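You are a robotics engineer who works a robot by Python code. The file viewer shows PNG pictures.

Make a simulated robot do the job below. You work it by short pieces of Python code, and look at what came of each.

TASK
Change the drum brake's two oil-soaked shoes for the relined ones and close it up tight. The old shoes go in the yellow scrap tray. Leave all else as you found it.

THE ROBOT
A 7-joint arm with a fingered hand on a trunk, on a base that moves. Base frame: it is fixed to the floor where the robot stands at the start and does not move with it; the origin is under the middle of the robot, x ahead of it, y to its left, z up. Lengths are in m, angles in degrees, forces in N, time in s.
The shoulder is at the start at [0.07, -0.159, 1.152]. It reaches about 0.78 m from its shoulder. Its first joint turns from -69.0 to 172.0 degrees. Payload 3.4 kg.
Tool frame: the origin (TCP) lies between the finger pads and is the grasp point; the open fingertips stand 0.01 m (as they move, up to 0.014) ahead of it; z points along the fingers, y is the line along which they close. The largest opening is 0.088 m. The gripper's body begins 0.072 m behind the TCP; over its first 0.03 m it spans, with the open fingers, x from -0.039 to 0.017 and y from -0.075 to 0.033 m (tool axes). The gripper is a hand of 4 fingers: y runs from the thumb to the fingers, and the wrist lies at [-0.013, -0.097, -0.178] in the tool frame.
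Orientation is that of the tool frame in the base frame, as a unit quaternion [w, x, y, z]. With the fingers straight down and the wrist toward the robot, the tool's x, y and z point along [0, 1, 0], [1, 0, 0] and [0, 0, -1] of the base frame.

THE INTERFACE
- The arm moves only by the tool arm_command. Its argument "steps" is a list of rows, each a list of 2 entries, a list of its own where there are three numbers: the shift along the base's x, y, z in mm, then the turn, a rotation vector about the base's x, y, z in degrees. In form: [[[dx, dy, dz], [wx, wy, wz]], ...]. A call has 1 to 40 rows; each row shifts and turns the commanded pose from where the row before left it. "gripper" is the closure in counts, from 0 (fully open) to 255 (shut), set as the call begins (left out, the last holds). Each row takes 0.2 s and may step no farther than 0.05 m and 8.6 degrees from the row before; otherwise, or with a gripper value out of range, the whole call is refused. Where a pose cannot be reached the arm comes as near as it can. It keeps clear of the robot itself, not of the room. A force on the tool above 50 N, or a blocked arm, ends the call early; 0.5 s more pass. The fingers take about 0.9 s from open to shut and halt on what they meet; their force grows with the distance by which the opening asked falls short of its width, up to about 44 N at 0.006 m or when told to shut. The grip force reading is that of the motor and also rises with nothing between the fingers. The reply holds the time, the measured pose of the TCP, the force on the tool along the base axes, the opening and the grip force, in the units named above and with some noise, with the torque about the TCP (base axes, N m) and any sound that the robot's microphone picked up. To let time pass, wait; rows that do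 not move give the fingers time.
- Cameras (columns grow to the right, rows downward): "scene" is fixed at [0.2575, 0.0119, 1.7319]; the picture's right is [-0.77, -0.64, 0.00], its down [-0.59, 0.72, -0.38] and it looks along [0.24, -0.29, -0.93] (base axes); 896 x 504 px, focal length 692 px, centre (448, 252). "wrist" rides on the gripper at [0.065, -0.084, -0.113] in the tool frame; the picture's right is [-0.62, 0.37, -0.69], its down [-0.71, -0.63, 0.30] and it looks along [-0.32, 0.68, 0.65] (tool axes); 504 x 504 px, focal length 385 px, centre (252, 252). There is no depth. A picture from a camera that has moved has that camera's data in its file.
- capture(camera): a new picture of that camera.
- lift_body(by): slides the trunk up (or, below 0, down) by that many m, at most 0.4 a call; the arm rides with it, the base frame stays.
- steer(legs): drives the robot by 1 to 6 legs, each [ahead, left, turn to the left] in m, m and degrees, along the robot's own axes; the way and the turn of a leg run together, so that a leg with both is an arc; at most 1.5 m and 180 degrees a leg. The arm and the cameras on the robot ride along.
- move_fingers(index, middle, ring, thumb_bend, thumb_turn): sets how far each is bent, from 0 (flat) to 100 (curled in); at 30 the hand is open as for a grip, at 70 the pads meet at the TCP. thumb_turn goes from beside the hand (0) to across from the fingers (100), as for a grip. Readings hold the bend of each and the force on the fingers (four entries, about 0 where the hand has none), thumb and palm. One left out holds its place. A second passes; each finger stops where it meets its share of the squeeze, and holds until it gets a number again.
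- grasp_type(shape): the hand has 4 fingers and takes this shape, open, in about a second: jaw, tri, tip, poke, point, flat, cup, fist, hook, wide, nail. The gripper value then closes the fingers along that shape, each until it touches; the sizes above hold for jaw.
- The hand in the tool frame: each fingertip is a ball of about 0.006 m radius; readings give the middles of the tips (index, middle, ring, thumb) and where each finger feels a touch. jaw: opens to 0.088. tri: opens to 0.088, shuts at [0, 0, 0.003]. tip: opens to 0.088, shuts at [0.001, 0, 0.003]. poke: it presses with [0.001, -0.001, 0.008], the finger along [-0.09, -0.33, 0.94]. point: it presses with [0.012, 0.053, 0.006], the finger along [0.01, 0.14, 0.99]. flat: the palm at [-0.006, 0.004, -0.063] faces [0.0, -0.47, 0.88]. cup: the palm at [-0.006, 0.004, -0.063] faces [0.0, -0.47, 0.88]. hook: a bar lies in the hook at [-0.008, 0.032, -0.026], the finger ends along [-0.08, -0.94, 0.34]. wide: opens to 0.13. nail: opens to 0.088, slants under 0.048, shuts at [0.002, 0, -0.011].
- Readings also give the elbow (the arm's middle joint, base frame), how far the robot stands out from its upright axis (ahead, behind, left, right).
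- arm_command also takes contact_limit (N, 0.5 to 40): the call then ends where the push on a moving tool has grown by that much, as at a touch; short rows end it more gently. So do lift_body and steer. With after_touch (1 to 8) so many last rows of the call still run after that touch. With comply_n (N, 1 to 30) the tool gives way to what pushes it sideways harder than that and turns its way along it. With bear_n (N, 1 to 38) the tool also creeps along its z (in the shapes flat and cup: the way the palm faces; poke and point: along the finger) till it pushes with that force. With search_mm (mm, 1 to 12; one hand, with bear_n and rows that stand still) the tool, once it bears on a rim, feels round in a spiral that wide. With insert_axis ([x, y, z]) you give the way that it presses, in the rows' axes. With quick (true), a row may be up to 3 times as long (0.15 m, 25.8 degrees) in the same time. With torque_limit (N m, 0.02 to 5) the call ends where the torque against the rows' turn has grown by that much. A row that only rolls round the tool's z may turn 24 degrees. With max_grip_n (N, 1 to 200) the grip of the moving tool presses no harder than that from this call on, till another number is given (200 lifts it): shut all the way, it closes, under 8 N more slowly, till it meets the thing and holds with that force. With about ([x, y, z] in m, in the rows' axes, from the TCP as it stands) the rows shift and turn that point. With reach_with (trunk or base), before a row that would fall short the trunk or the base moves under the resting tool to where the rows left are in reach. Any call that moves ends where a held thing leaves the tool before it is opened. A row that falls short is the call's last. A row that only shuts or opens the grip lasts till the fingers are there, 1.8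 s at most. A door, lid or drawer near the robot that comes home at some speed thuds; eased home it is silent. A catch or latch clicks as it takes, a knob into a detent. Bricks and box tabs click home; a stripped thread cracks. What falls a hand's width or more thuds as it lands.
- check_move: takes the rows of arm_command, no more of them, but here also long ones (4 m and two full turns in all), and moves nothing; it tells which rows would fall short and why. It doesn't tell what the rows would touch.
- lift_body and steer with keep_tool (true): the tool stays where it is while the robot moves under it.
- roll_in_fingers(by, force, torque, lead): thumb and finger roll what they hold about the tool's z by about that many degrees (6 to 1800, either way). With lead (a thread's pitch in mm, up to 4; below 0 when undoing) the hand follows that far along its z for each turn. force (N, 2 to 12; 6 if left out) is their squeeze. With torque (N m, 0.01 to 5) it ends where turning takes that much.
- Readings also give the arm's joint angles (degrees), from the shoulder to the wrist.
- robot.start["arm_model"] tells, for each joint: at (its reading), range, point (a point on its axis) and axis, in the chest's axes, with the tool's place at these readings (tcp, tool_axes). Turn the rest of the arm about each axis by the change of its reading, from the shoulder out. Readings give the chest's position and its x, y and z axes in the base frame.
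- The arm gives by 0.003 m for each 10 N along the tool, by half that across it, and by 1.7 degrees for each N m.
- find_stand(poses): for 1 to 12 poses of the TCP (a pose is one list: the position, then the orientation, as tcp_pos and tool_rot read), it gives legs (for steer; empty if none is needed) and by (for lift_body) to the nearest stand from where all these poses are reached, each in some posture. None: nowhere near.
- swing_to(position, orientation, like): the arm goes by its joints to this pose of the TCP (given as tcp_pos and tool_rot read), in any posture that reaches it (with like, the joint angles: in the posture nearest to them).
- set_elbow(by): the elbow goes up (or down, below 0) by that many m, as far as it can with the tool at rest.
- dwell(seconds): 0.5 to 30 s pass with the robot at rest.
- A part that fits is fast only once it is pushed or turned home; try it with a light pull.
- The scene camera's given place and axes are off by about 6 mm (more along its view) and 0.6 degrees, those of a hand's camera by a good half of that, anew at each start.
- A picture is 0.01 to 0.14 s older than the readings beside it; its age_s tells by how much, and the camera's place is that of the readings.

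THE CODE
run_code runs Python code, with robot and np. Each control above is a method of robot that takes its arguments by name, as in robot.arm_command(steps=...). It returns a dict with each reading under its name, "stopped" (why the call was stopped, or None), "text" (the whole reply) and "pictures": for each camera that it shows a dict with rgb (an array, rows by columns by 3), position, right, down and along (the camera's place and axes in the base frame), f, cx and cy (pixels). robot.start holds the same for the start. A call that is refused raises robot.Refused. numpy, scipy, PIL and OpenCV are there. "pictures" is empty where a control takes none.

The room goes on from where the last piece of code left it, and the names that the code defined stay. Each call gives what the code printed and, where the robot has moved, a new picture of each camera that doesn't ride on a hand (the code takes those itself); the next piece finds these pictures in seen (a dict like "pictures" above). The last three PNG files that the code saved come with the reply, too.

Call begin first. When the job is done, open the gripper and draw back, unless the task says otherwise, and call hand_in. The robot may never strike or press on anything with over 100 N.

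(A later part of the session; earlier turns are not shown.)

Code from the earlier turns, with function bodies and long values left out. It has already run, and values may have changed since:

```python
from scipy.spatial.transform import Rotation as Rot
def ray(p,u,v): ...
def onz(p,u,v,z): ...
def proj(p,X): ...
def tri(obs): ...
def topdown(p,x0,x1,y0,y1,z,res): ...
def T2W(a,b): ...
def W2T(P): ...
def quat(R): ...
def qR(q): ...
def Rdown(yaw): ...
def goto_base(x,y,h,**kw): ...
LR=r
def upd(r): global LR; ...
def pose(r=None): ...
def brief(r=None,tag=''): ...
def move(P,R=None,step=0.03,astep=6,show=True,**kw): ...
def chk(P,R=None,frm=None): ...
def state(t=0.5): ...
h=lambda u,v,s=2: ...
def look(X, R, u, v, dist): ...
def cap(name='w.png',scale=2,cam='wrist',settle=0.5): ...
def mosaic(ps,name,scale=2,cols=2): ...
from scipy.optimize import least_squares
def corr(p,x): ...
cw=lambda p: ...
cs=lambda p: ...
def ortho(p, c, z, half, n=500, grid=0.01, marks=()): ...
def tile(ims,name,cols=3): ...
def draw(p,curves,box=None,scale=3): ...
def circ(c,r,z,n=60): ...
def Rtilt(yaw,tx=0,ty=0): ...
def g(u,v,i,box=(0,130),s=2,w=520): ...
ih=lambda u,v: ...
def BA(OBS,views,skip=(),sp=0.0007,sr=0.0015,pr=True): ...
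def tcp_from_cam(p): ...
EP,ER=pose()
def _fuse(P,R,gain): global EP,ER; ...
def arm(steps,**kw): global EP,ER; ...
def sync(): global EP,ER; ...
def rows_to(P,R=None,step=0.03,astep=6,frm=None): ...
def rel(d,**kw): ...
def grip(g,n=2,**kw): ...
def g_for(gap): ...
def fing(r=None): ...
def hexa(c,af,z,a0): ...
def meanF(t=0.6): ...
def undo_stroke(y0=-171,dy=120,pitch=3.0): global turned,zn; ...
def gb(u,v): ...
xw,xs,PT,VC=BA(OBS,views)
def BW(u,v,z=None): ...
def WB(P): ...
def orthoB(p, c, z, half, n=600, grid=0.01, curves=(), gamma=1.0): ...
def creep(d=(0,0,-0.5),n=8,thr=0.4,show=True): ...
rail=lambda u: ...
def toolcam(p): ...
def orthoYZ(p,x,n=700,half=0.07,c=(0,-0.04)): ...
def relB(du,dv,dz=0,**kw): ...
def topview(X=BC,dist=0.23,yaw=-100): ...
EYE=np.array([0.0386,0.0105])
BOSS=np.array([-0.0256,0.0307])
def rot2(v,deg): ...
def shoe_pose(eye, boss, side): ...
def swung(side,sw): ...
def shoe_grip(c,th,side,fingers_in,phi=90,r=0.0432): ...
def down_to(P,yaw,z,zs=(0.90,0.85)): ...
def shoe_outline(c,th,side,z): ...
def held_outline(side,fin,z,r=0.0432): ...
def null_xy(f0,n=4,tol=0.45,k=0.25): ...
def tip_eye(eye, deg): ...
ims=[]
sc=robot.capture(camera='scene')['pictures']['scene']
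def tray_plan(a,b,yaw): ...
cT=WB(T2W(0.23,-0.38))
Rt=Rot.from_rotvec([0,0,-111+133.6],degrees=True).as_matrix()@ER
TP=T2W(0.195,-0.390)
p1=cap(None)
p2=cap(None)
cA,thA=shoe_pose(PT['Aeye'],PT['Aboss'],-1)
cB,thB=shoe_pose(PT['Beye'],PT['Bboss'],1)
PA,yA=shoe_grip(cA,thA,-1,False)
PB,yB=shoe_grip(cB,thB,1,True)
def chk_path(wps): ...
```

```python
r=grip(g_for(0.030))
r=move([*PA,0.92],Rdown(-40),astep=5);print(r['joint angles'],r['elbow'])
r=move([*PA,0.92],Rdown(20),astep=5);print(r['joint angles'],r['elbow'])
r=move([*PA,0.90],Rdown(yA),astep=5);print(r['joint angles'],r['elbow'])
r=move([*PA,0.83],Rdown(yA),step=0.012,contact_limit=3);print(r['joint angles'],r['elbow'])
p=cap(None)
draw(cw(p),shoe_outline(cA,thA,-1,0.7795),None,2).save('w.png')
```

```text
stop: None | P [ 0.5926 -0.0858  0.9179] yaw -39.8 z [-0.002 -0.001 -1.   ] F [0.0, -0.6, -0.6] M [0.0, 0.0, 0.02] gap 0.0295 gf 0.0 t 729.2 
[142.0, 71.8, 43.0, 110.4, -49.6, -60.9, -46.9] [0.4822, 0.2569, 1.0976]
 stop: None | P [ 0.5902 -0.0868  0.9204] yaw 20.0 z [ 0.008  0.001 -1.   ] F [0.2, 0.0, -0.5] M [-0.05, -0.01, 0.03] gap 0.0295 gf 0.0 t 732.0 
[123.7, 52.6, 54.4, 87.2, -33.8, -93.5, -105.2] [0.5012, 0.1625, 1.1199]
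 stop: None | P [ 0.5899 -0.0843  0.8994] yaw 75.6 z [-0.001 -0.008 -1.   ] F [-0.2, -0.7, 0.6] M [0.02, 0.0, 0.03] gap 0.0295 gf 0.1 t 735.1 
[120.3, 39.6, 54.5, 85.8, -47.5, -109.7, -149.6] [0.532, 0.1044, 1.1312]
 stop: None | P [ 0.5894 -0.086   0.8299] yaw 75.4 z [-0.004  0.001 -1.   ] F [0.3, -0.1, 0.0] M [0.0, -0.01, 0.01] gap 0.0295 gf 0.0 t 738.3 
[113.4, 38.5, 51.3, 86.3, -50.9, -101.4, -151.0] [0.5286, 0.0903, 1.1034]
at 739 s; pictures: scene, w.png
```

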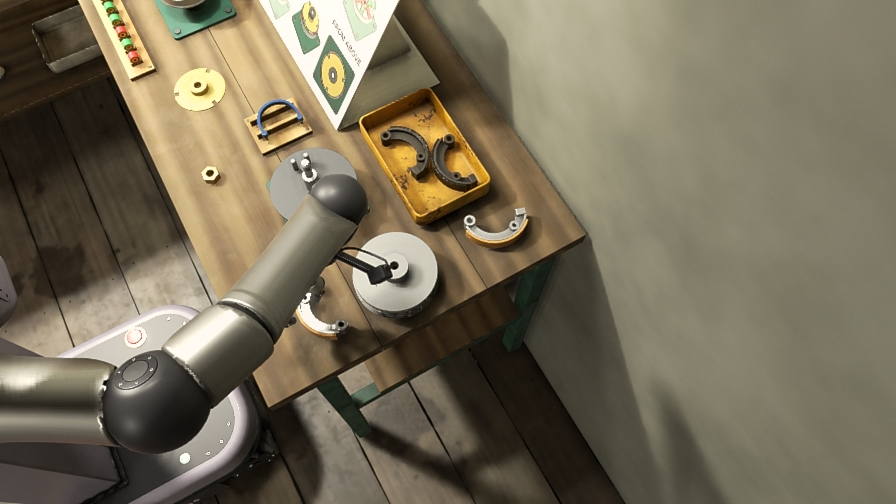

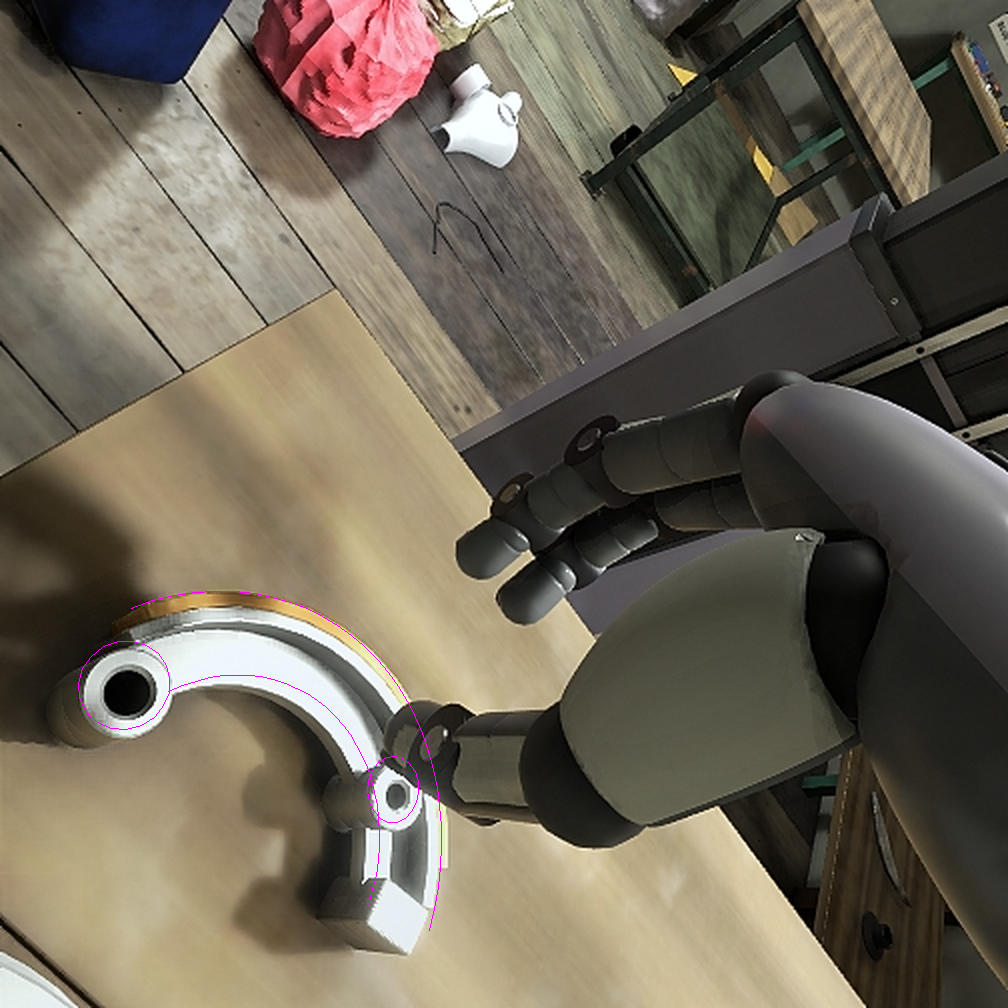

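```python
r=move([*PA,0.79],Rdown(yA),step=0.005,contact_limit=2.5)
if not r['stopped']: r=move([*PA,0.7735],Rdown(yA),step=0.001,contact_limit=2.5)
fing();f0=meanF(1)
pA_open=cap(None)
r=grip(255,n=4,max_grip_n=14);r=state(1.0);fing();print(meanF()-f0)
pA0=cap(None)
r=rel([0,0,8],step=0.001);r=rel([0,0,25],step=0.005);fing();print(meanF()-f0)
pA1=cap(None)
tile([draw(cw(q),[],(40,220,340,504),2) for q in (pA_open,pA0,pA1)],'w.png',3)
```

```text
stop: None | P [ 0.5908 -0.0855  0.7903] yaw 75.4 z [-0.004  0.001 -1.   ] F [0.3, -1.6, 0.6] M [-0.01, 0.03, 0.01] gap 0.0295 gf 0.1 t 740.9 
 stop: None | P [ 0.5912 -0.0855  0.7728] yaw 75.4 z [-0.004  0.001 -1.   ] F [0.2, 1.0, 0.5] M [0.01, 0.02, 0.03] gap 0.0295 gf 0.0 t 744.5 
   gap 0.0295 gf 0.0 ff [0.0, 0.0, 0.1, 0.1, 0.1, 0.0] tips [[0.0087, 0.0209, 0.0028], [-0.008, 0.0209, 0.0042], [-0.021, -0.0063, -0.0476], [0.0002, -0.0204, 0.0017]] touch None
   gap 0.0147 gf 14.1 ff [6.5, 6.4, 0.1, 0.0, 13.0, 0.0] tips [[0.0078, 0.0121, 0.003], [-0.0082, 0.0128, 0.0031], [-0.0213, -0.0041, -0.0554], [0.0001, -0.0131, 0.0018]] touch [[0.0071, 0.0095, 0.0025], [-0.0077, 0.0096, 0.0024], None, [-0.0005, -0.0099, 0.0016]]
[ 0.74 -0.1   0.  ]
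 stop: None | P [ 0.5905 -0.0863  0.78  ] yaw 76.1 z [ 0.007  0.007 -1.   ] F [-0.2, -0.3, -0.7] M [0.0, 0.0, 0.01] gap 0.0146 gf 14.1 t 752.5 
 stop: None | P [ 0.5906 -0.0849  0.8052] yaw 76.1 z [ 0.007  0.007 -1.   ] F [0.4, 0.1, -0.5] M [0.01, 0.0, -0.02] gap 0.0146 gf 13.7 t 754.0 
   gap 0.0146 gf 13.7 ff [6.4, 6.1, 0.0, 0.0, 12.4, 0.1] tips [[0.0078, 0.0121, 0.003], [-0.0073, 0.0136, 0.0041], [-0.0213, -0.0041, -0.0554], [0.0001, -0.0131, 0.0018]] touch [[0.0069, 0.0093, 0.0027], [-0.0071, 0.0092, 0.0027], None, [-0.0001, -0.0102, 0.0019]]
[ 0.28 -0.13 -1.13]
at 755 s; pictures: scene, w.png
```

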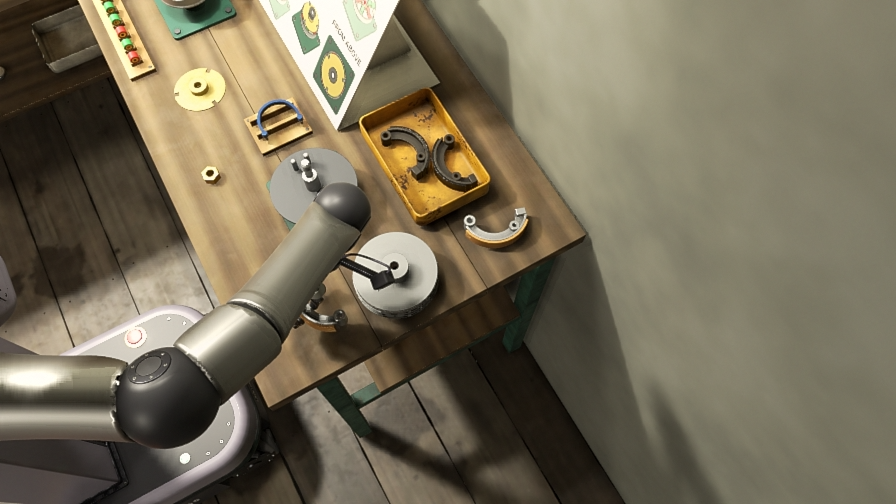

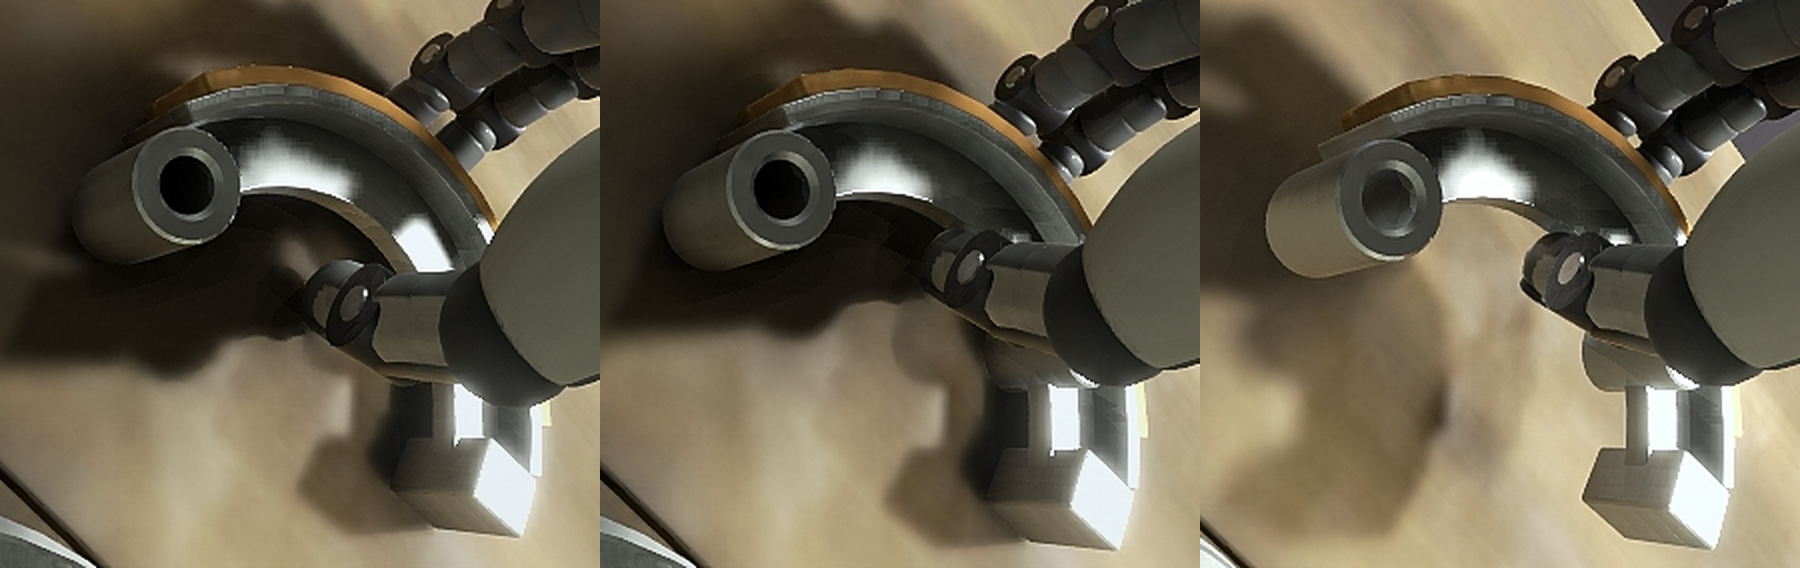

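```python
r=rel([0,0,95],step=0.012)
r=move([*PA,0.905],Rdown(0),astep=4)
r=move([*(PA+[0.02,-0.06]),0.91],Rdown(-91),astep=4);fing()
PR2,yR2=shoe_grip(*swung(-1,20),-1,False);print(WB(PR2),yR2)
r=move([*PR2,0.91],Rdown(yR2),step=0.015)
r=move([*PR2,0.865],Rdown(yR2),step=0.008,contact_limit=2.5);print(r['joint angles'],r['elbow'])
pA2=cap(None)
tile([draw(cw(q),[],(40,220,340,504),3) for q in (pA_open,pA2)],'w.png',3)
```

```text
stop: None | P [ 0.5903 -0.0858  0.903 ] yaw 76.0 z [ 0.007  0.005 -1.   ] F [0.9, -0.4, -0.6] M [0.01, 0.01, 0.0] gap 0.0137 gf 14.0 t 757.2 
 stop: None | P [ 0.5914 -0.0859  0.9047] yaw -0.3 z [-0.    -0.003 -1.   ] F [-0.2, -0.5, -1.8] M [-0.02, -0.03, -0.04] gap 0.0138 gf 13.8 t 761.6 
 stop: None | P [ 0.6116 -0.1448  0.9111] yaw -91.1 z [ 0.006  0.002 -1.   ] F [0.1, -0.3, 0.0] M [-0.03, 0.0, -0.01] gap 0.0137 gf 13.6 t 766.8 
   gap 0.0137 gf 13.6 ff [7.3, 6.0, 0.0, 0.0, 13.3, 0.0] tips [[0.0078, 0.0121, 0.003], [-0.0073, 0.0136, 0.0041], [-0.0213, -0.0041, -0.0554], [0.0001, -0.0131, 0.0018]] touch [[0.0072, 0.0084, 0.0032], [-0.0079, 0.009, 0.0044], None, [0.0008, -0.0101, 0.0023]]
[ 0.0135 -0.0544] -91
 stop: None | P [ 0.7121 -0.295   0.91  ] yaw -91.1 z [ 0.006  0.004 -1.   ] F [0.3, -0.4, -1.1] M [-0.03, -0.03, 0.01] gap 0.0137 gf 14.2 t 769.8 
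 stop: None | P [ 0.7112 -0.2939  0.8654] yaw -91.0 z [-0.006  0.004 -1.   ] F [0.4, -0.2, 0.2] M [-0.04, 0.03, -0.01] gap 0.0138 gf 14.0 t 772.1 
[134.9, 5.8, 26.1, 91.7, -58.4, -17.5, 39.5] [0.6625, 0.0426, 1.2069]
at 773 s; pictures: scene, w.png
```

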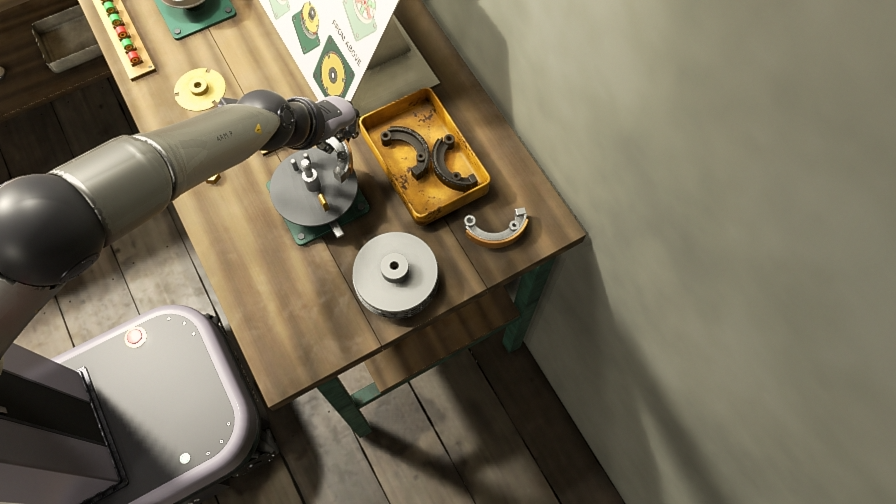

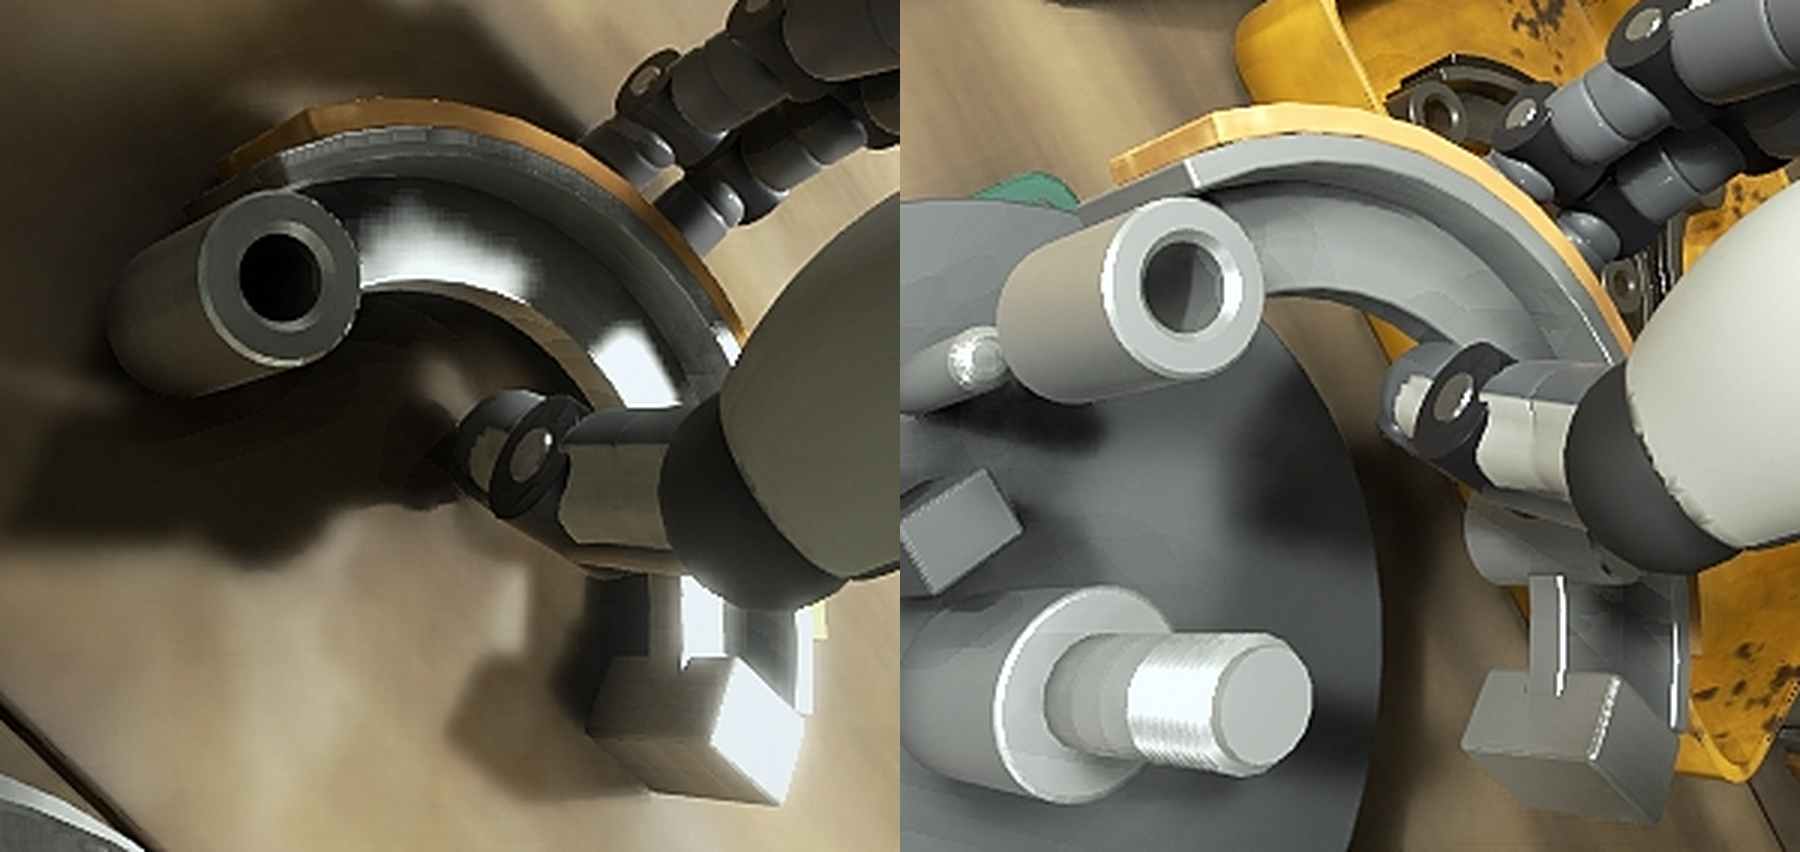

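```python
def px(u,v,box=(40,220),s=3): return np.array([(u+.5)/s-.5+box[0],(v+.5)/s-.5+box[1]])
TC=toolcam(pA2)
def fit_hand(ref,cur,zs,box=(40,220),s=3):
    X=np.array([onz(TC,*px(*uv,box,s),z) for uv,z in zip(ref,zs)])
    U=np.array([px(*uv,box,s) for uv in cur])
    def res(x): return np.r_[(proj(TC,Rot.from_rotvec(x[:3]).apply(X)+x[3:])-U).ravel(),x[3:]/0.001*0.5]
    s_=least_squares(res,np.zeros(6),x_scale=0.001)
    print('rot',np.degrees(s_.x[:3]),'t',s_.x[3:]*1000,'rms',np.sqrt(np.mean(s_.fun**2)));print(X*1000)
    return Rot.from_rotvec(s_.x[:3]).as_matrix(),s_.x[3:],X
zt_,zb_=-0.0065,0.0135
ref=[(281,279),(310,108),(217,156),(735,660),(711,738),(781,806),(803,728),(588,732)]
cur=[(286,287),(313,113),(210,160),(716,676),(689,755),(757,822),(779,742),(561,748)]
Rs,ts,X=fit_hand(ref,cur,[zt_,zt_,zb_,zt_,zt_,zt_,zt_,zb_])
print(onz(TC,*px(281,279),zt_), 'old shoe seated:',onz(TC,*px(170,232,(40,200),2),zt_))
print('pin top',onz(cw(pA2),*px(80,355),0.8251),PT['pinR'])
```

```text
rot [2.0926 3.262  0.4916] t [-0.1457 -1.8061  1.6307] rms 0.47744567791524123
[[ 37.1557 -31.0435  -6.5   ]
 [ 46.2179 -14.5678  -6.5   ]
 [ 47.0124 -14.8937  13.5   ]
 [-36.6568 -27.2376  -6.5   ]
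 [-36.8608 -36.5468  -6.5   ]
 [-51.1325 -37.0139  -6.5   ]
 [-51.2663 -27.6059  -6.5   ]
 [-35.8616 -37.4778  13.5   ]]
[ 0.0372 -0.031  -0.0065] old shoe seated: [ 0.0386 -0.0336 -0.0065]
pin top [ 0.7501 -0.26    0.8251] [ 0.75   -0.2619  0.8251]
at 773 s; pictures: none, as the robot has not moved
```

```python
eye_b=Rs@np.array([0.0372,-0.0310,zb_])+ts;eye_t=Rs@np.array([0.0372,-0.0310,zt_])+ts
Rins=Rdown(yR2)@Rs.T
pinR=np.array([0.7501,-0.2615])
Pins=np.r_[pinR,0.8275+0.018]-Rins@eye_b;print(Pins,eye_b)
r=move(Pins,Rins,step=0.003,astep=1.5)
pA3=cap(None);q=cw(pA3)
eb=tcp_from_cam(pA3)[0]+tcp_from_cam(pA3)[1]@eye_b;print(eb)
draw(q,[circ(eb,0.0085,eb[2]),circ(eb,0.0085,eb[2]+0.02),circ(eb,0.0025,0.8251),circ(eb,0.004,0.802),circ(PT['pinF'],0.0025,0.8251)],(0,240,200,420),5).save('w.png')
tile([draw(cw(q),[],(40,220,340,504),3) for q in (pA3,)],'a.png',3)
```

```text
[ 0.7126 -0.2936  0.8607] [ 0.038  -0.0329  0.0119]
 stop: None | P [ 0.7116 -0.294   0.8596] yaw -90.4 z [-0.052 -0.036 -0.998] F [0.0, -0.6, -0.8] M [-0.01, 0.01, 0.0] gap 0.0138 gf 14.0 t 773.7 
[ 0.7479 -0.261   0.8459]
at 774 s; pictures: scene, w.png, a.png
```

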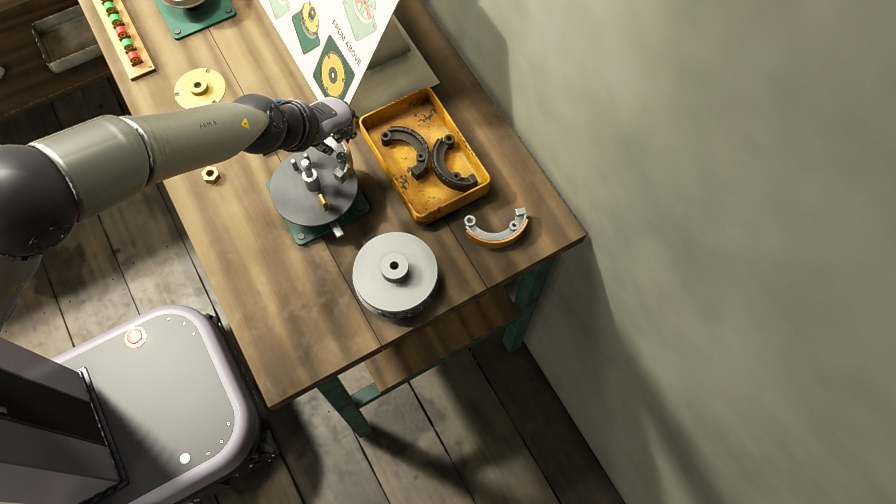

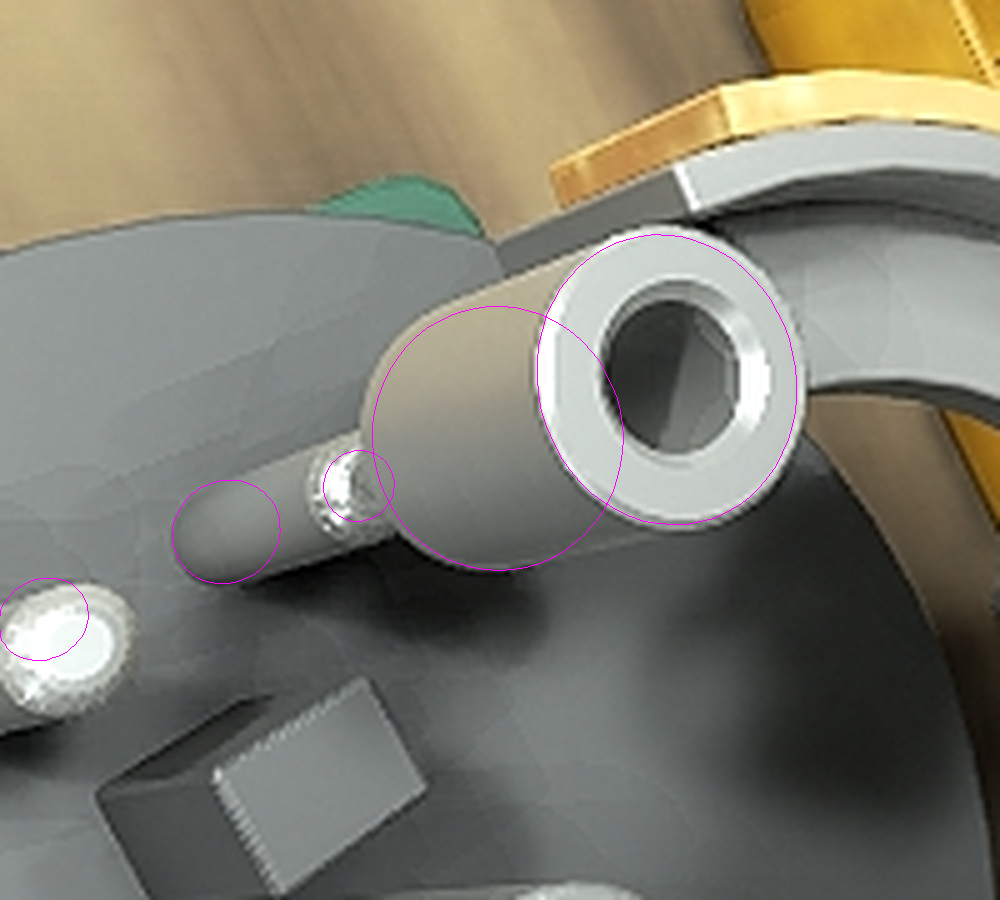

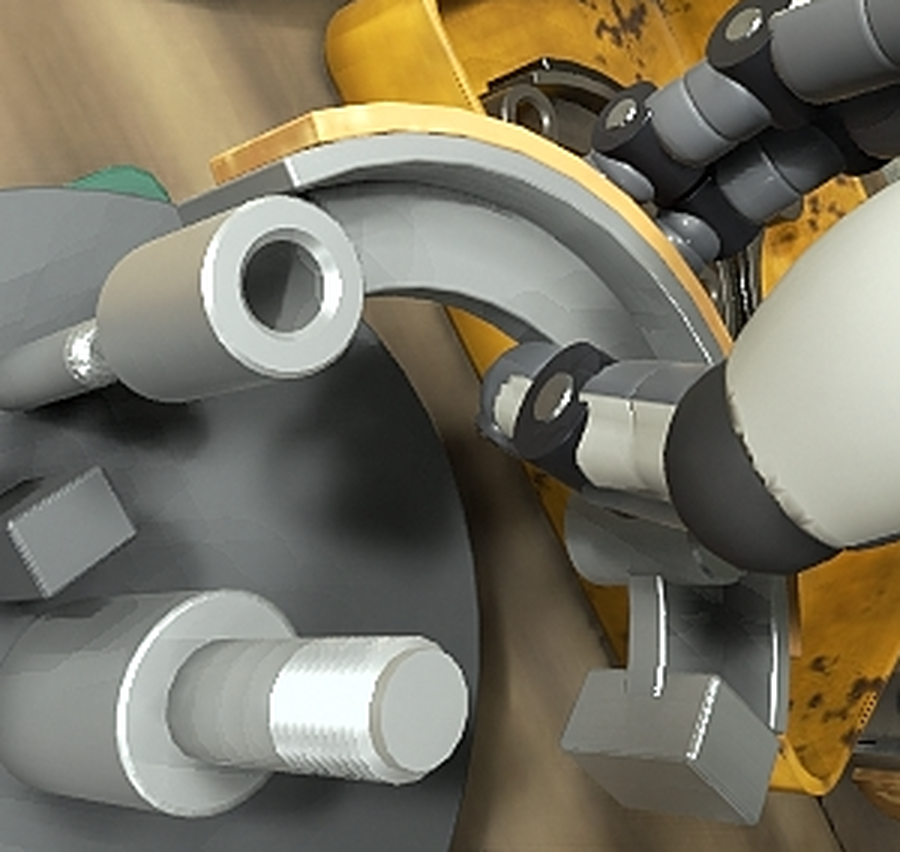

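```python
f0=meanF(1.5)
r=arm([[[0,0,-2.0],[0,0,0]]]*7,contact_limit=2);print(r['stopped'],meanF()-f0)
def lower_steps(n,dz,fmax=2.5,fxy=0.7):
    for i in range(n):
        r=arm([[[0,0,-dz/2],[0,0,0]]]*2);f=meanF()-f0;print('%.4f'%EP[2],f,LR['finger forces'])
        if np.linalg.norm(f[:2])>fxy: f=null_xy(f0,2)
        if f[2]>fmax: return True
    return False
st=lower_steps(12,1.5)
p=cap(None)
tile([draw(cw(q),[],(0,220,340,504),3) for q in (p,)],'a.png',3)
```

```text
None [ 0.19  0.12 -0.14]
0.8447 [0.06 0.02 0.02] [6.4, 7.0, 0.0, 0.0, 13.7, 0.1]
0.8429 [ 0.27 -0.41  0.06] [6.5, 7.2, 0.1, 0.1, 13.7, 0.1]
0.8417 [-0.02 -0.25 -0.04] [6.5, 7.1, 0.1, 0.1, 13.6, 0.0]
0.8404 [-0.45 -0.28 -0.08] [7.1, 6.7, 0.0, 0.0, 14.0, 0.0]
0.8386 [-0.21  0.03  0.26] [6.7, 6.6, 0.1, 0.1, 13.3, 0.0]
0.8370 [-0.42 -0.41  0.92] [6.7, 7.2, 0.0, 0.2, 13.6, 0.1]
0.8356 [-1.1  -1.18  0.37] [7.2, 7.0, 0.0, 0.0, 13.1, 0.1]
   null [-0.56 -0.56  0.67]
   null [-0.92 -0.93  0.74]
0.8343 [-0.96 -1.14  1.24] [6.9, 6.6, 0.0, 0.0, 12.3, 0.0]
   null [-0.87 -1.04  1.33]
   null [-0.78 -1.13  1.35]
0.8325 [-0.34 -0.55 -0.04] [6.3, 5.9, 0.0, 0.0, 12.2, 0.0]
0.8306 [-0.77  0.11  0.52] [6.2, 6.2, 0.0, 0.0, 12.3, 0.1]
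   null [-0.51 -0.51  0.01]
   null [ 0.36 -0.24 -0.12]
0.8290 [ 0.11  0.06 -0.08] [7.2, 6.1, 0.0, 0.1, 13.4, 0.0]
0.8271 [-0.27 -0.57  0.08] [7.0, 6.3, 0.1, 0.0, 13.5, 0.0]
at 803 s; pictures: scene, a.png
```

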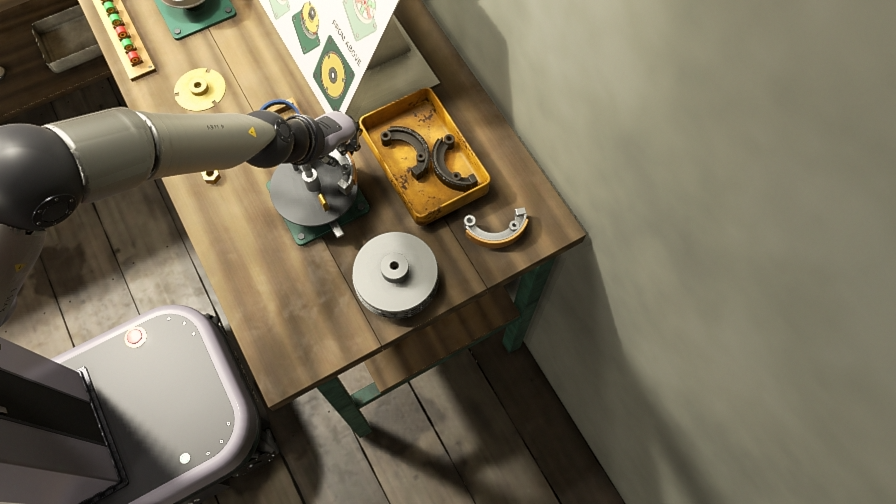

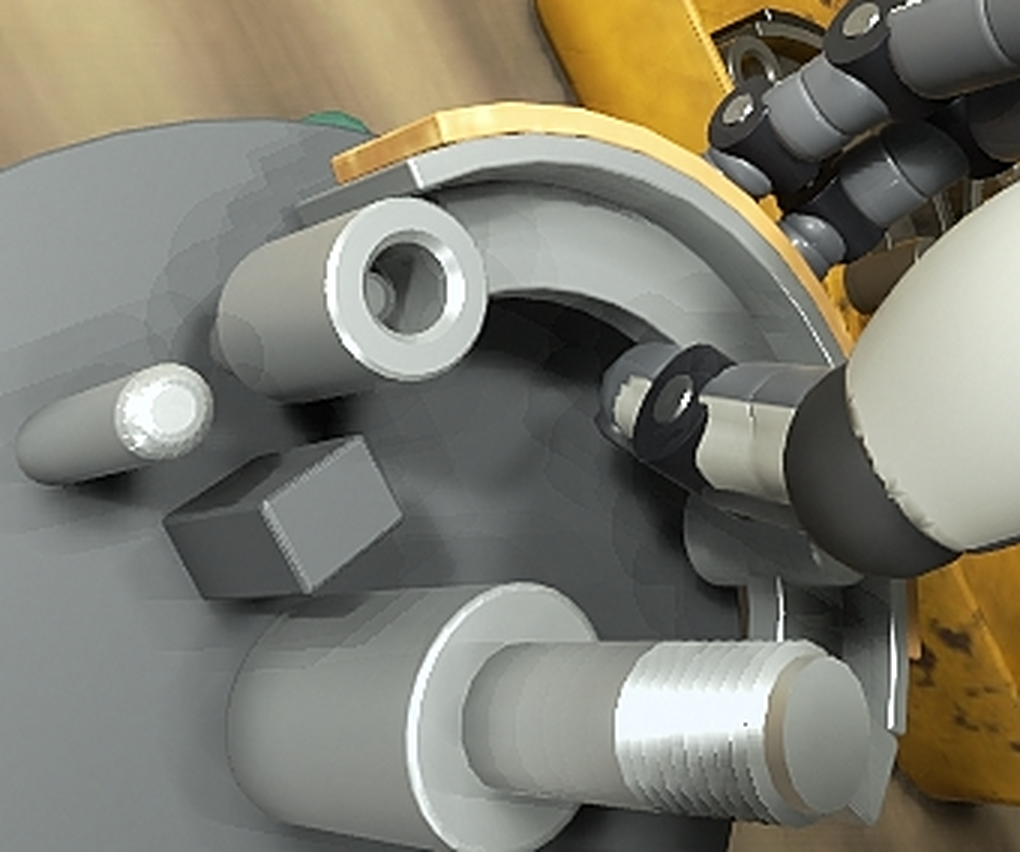

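```python
st=lower_steps(10,1.4,fmax=2.2)
p=cap(None);fing()
tile([draw(cw(q),[],(0,220,340,504),3) for q in (p,)],'a.png',3)
```

```text
0.8255 [-1.46 -1.52  0.46] [7.5, 7.1, 0.0, 0.0, 13.0, 0.0]
   null [-1.77 -1.67  0.66]
   null [-0.84 -1.24  0.27]
0.8244 [ 0.06 -0.06 -0.01] [6.9, 6.0, 0.0, 0.0, 12.5, 0.1]
0.8234 [-0.08 -0.37 -0.29] [6.8, 5.9, 0.0, 0.1, 12.6, 0.0]
0.8219 [-0.39  0.02 -0.05] [6.8, 5.9, 0.1, 0.0, 12.5, 0.1]
0.8208 [-0.32 -0.16 -0.1 ] [6.7, 6.0, 0.0, 0.0, 12.6, 0.1]
0.8195 [ 0.1  -0.16 -0.52] [6.7, 6.0, 0.1, 0.0, 12.6, 0.0]
0.8180 [ 0.    0.09 -0.2 ] [7.0, 5.7, 0.0, 0.0, 12.5, 0.0]
0.8166 [ 0.23 -0.13  0.36] [7.0, 5.6, 0.0, 0.0, 12.1, 0.1]
0.8152 [ 0.53 -0.15  0.21] [6.6, 5.5, 0.0, 0.0, 12.3, 0.1]
0.8136 [-0.17 -0.02  1.11] [6.6, 6.0, 0.0, 0.0, 12.5, 0.0]
   gap 0.0151 gf 14.0 ff [6.6, 6.0, 0.0, 0.0, 12.6, 0.1] tips [[0.0078, 0.0125, 0.0031], [-0.0081, 0.0123, 0.0028], [-0.0213, -0.0041, -0.0554], [0.0003, -0.0145, 0.002]] touch [[0.0073, 0.0092, 0.0029], [-0.0071, 0.009, 0.0027], None, [0.0004, -0.0106, 0.002]]
at 819 s; pictures: scene, a.png
```

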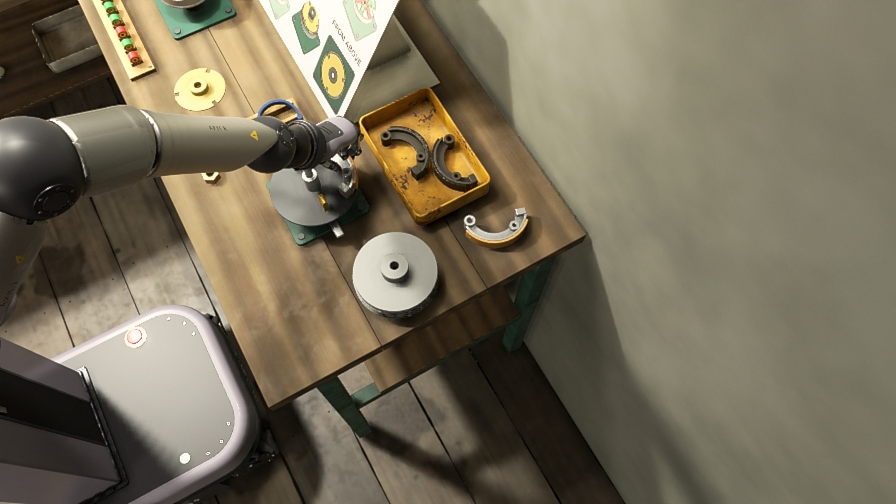

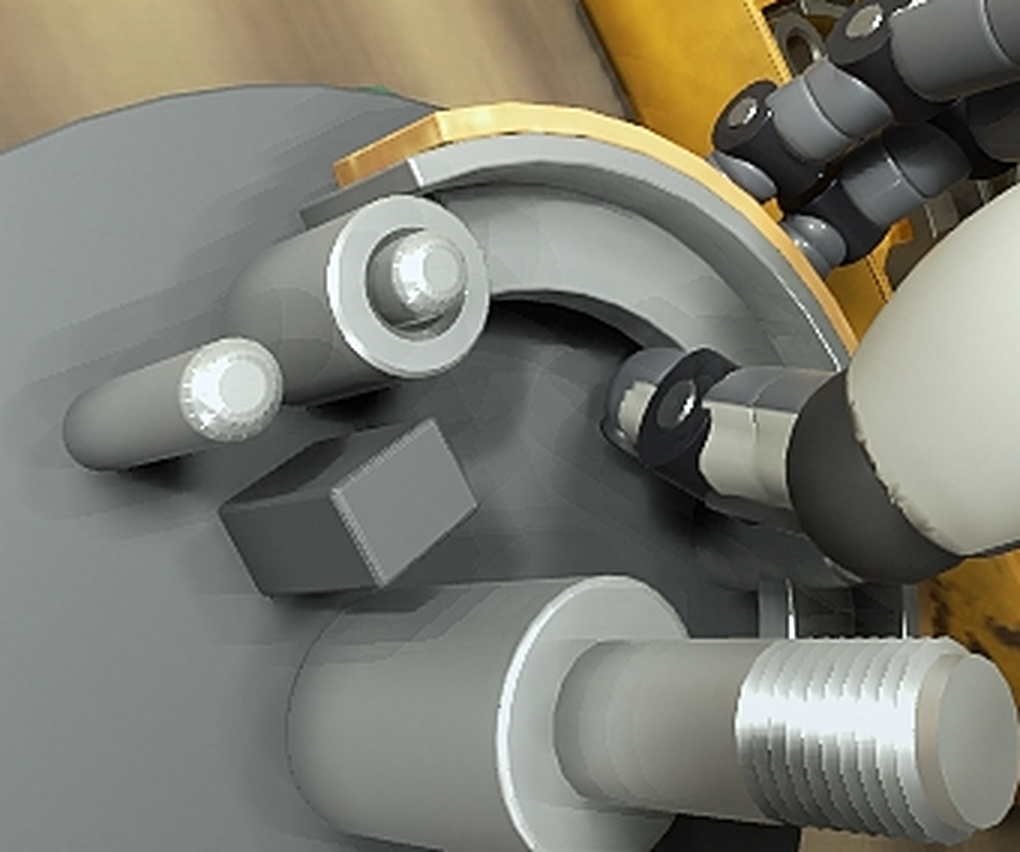

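```python
r=grip(g_for(0.027));fing()
p=cap(None)
r=rel([0,0,25],step=0.003,contact_limit=3)
r=rel([0,0,90],step=0.015)
r=move([0.68,-0.17,0.96],Rdown(-111))
BASE0=LR['robot x, y, heading'];print(BASE0,W2T(BASE0))
r=upd(robot.steer(legs=[[0,-0.26,0]]));print(r['stopped'],r['robot x, y, heading'],W2T(r['robot x, y, heading']),r['stands out']);sync()
tile([draw(cw(q),[],(0,220,340,504),3) for q in (p,)],'a.png',3)
print(robot.find_stand(poses=[[*PB,0.773]+quat(Rdown(yB)),[*PB,0.9]+quat(Rdown(yB))])['text'])
```

```text
gap 0.0275 gf 0.0 ff [0.0, 0.1, 0.0, 0.0, 0.0, 0.0] tips [[0.0074, 0.0196, 0.0033], [-0.0069, 0.0185, 0.0039], [-0.021, -0.0062, -0.0469], [-0.0012, -0.0199, 0.0024]] touch None
 stop: None | P [ 0.7112 -0.2943  0.8388] yaw -90.5 z [-0.056 -0.036 -0.998] F [0.1, 0.8, -0.3] M [0.01, -0.02, 0.0] gap 0.0275 gf 0.2 t 824.0 
 stop: None | P [ 0.7104 -0.2949  0.9292] yaw -90.5 z [-0.052 -0.038 -0.998] F [-0.3, -0.2, 0.9] M [-0.02, 0.04, 0.01] gap 0.0275 gf 0.1 t 825.6 
 stop: None | P [ 0.6793 -0.1696  0.9596] yaw -110.6 z [-0.006  0.003 -1.   ] F [-0.4, 0.5, -1.3] M [0.01, -0.02, 0.0] gap 0.0275 gf 0.1 t 827.8 
[0.9321, 0.2494, -111.7] [0.2796 0.3295]
None [0.6842, 0.3441, -111.3] [0.0142 0.3291] [0.53, 0.259, 0.253, 0.26]
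legs: [[0.15, -0.075, 0.0], [0.0, 0.0, 30.0]]
by: 0.0
at 830 s; pictures: scene, a.png
```

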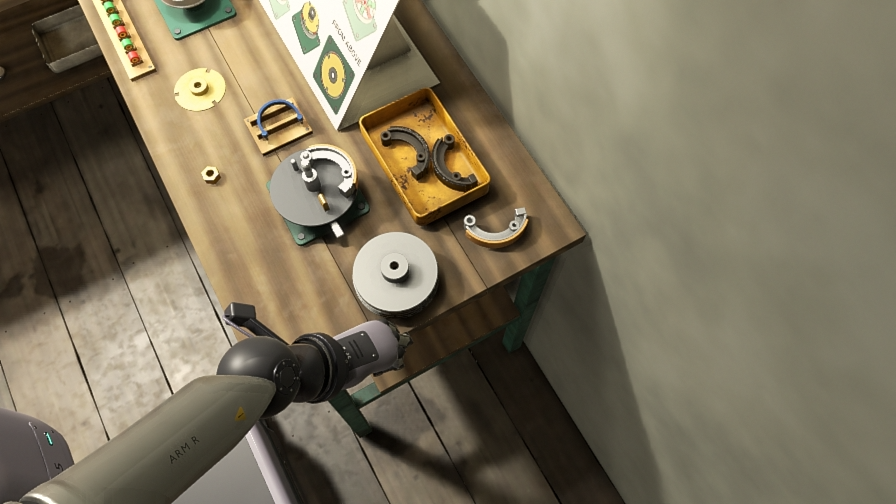

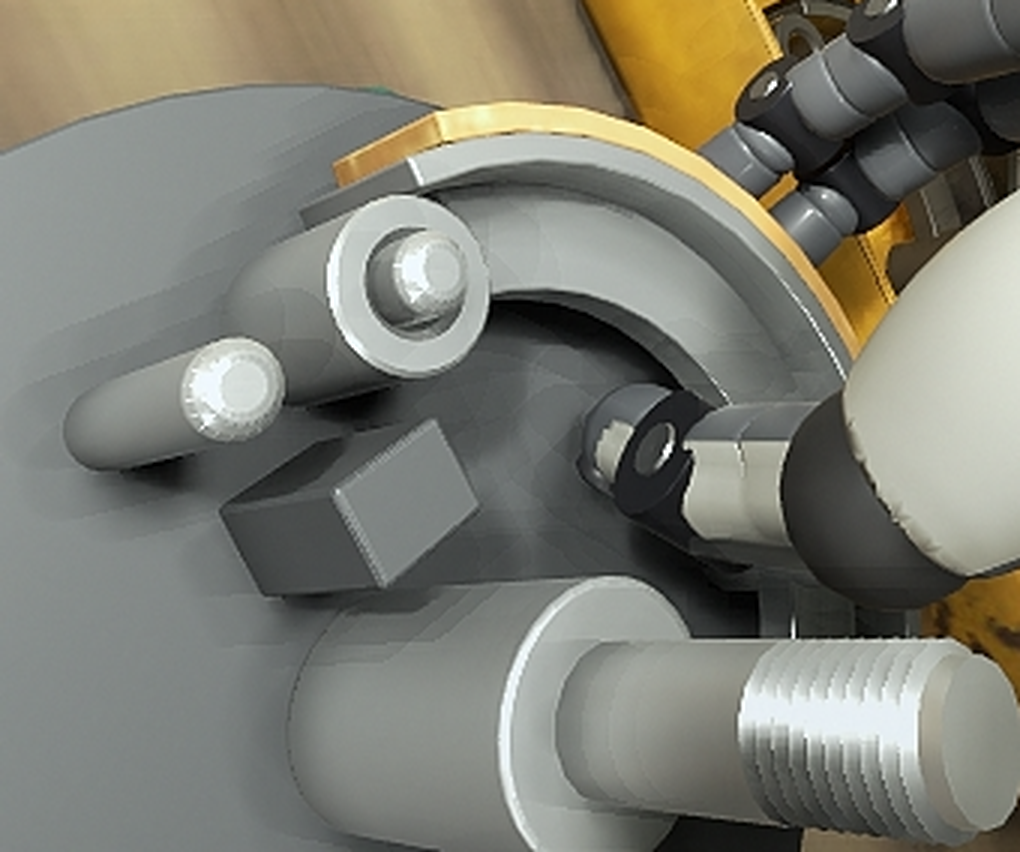

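```python
r=move([0.50,-0.16,0.96],Rdown(-70))
r=upd(robot.steer(legs=[[0,0,62]],keep_tool=True));sync();brief();print(r['robot x, y, heading'],r['joint angles'],r['elbow'])
chk_path([([*PB,0.90],Rdown(yB)),([*PB,0.773],Rdown(yB))])
```

```text
stop: None | P [ 0.5017 -0.1617  0.9616] yaw -69.9 z [-0.002 -0.    -1.   ] F [0.0, -0.7, 0.3] M [0.02, 0.02, 0.0] gap 0.0275 gf 0.1 t 831.5 
 stop: None | P [ 0.5018 -0.1615  0.9615] yaw -69.8 z [-0.005 -0.009 -1.   ] F [0.6, 0.6, 0.2] M [0.01, -0.01, 0.02] gap 0.0275 gf 0.1 t 835.6 
[0.6898, 0.3429, -86.6] [167.2, 50.5, 15.0, 113.8, -66.5, -38.4, 18.7] [0.3275, 0.1839, 1.199]
3 would fall short: row 2, 3 (row 2: the arm is stretched; short by 0.016 m and 2.0 degrees; no clear posture reaches the last pose from here; it does with the base 0.1 m ahead and 0.0 to the left; it does with the tool turned by [-30.0, -3.0, 0.0] degrees about the base axes; with reach_with the robot looks for a place from which the rows are in reach)
at 836 s; pictures: scene
```

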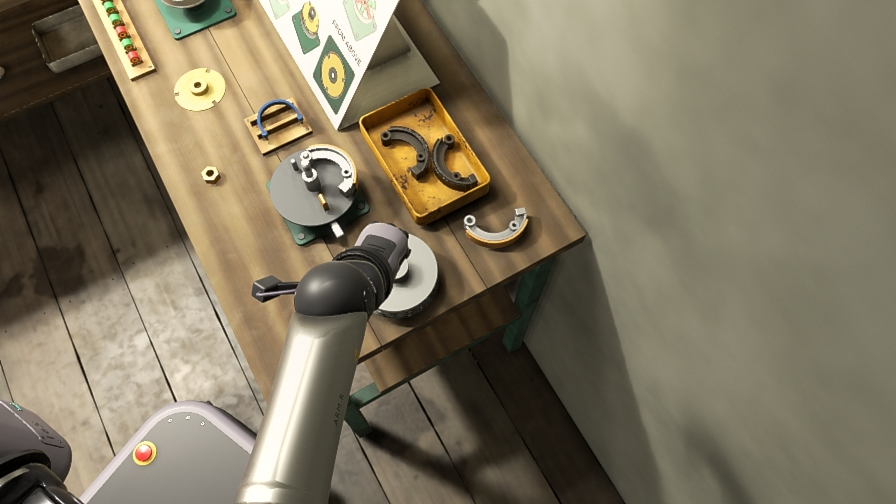

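```python
r=move([0.47,-0.28,0.90],Rdown(-55));print(r['joint angles'],r['elbow'])
r=upd(robot.steer(legs=[[0,0,32]],keep_tool=True));sync();brief();print(r['robot x, y, heading'],r['joint angles'],r['elbow'])
chk_path([([*PB,0.87],Rdown(yB)),([*PB,0.773],Rdown(yB))])
```

```text
stop: None | P [ 0.4699 -0.2807  0.8988] yaw -55.3 z [ 0.004  0.001 -1.   ] F [0.3, -0.1, -0.5] M [-0.01, 0.03, 0.01] gap 0.0275 gf 0.0 t 837.2 
[126.1, 48.0, 40.0, 74.8, -44.9, -42.8, -27.0] [0.3501, 0.0743, 1.1276]
 stop: None | P [ 0.47   -0.2807  0.8985] yaw -55.0 z [ 0.005 -0.003 -1.   ] F [0.6, -0.1, -0.1] M [0.0, 0.03, 0.03] gap 0.0275 gf 0.0 t 842.2 
[0.6878, 0.3405, -54.6] [163.4, 113.9, 53.7, 89.4, -104.0, -87.4, -19.4] [0.3789, 0.0477, 0.9365]
2 every row is in reach
at 842 s; pictures: scene
```

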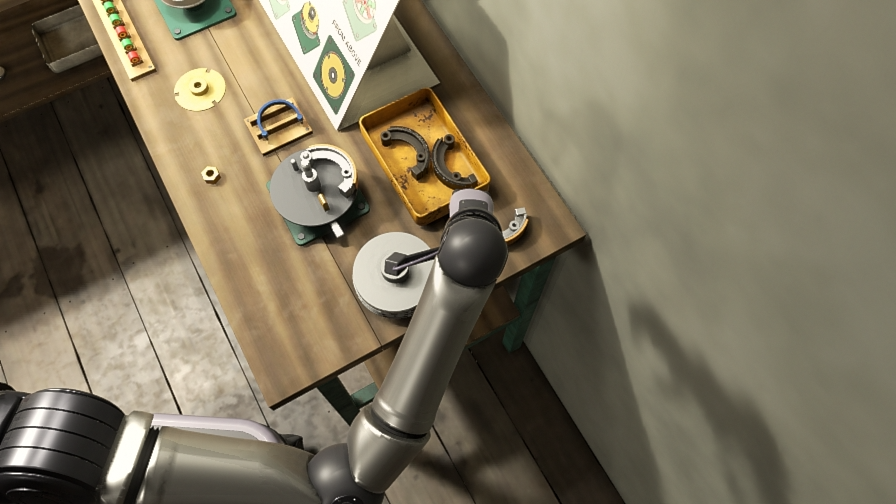

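```python
r=upd(robot.set_elbow(by=0.16));print(r['stopped'],r['elbow'],r['joint angles']);sync()
r=grip(g_for(0.030))
PB,yB=shoe_grip(cB,thB,1,True,phi=94)
r=move([*PB,0.87],Rdown(yB),step=0.02)
r=move([*PB,0.825],Rdown(yB),step=0.01,contact_limit=3);print(r['elbow'],r['joint angles'])
p=cap(None)
draw(cw(p),shoe_outline(cB,thB,1,0.7795),(60,120,400,460),3).save('w.png')
```

```text
None [0.3441, 0.0773, 1.0382] [99.2, 107.2, 89.4, 90.0, -81.2, -62.7, -19.2]
 stop: None | P [ 0.4523 -0.3627  0.8705] yaw -35.1 z [ 0.  0. -1.] F [0.4, -0.5, -0.3] M [-0.04, 0.0, -0.02] gap 0.0306 gf 0.0 t 847.5 
 stop: None | P [ 0.4535 -0.3614  0.8256] yaw -35.2 z [ 0.  0. -1.] F [0.3, 0.3, -0.2] M [0.01, -0.02, 0.03] gap 0.0306 gf 0.1 t 850.7 
[0.4253, -0.0279, 1.0323] [89.5, 79.5, 81.0, 39.3, -48.4, -67.4, -69.0]
at 851 s; pictures: scene, w.png
```

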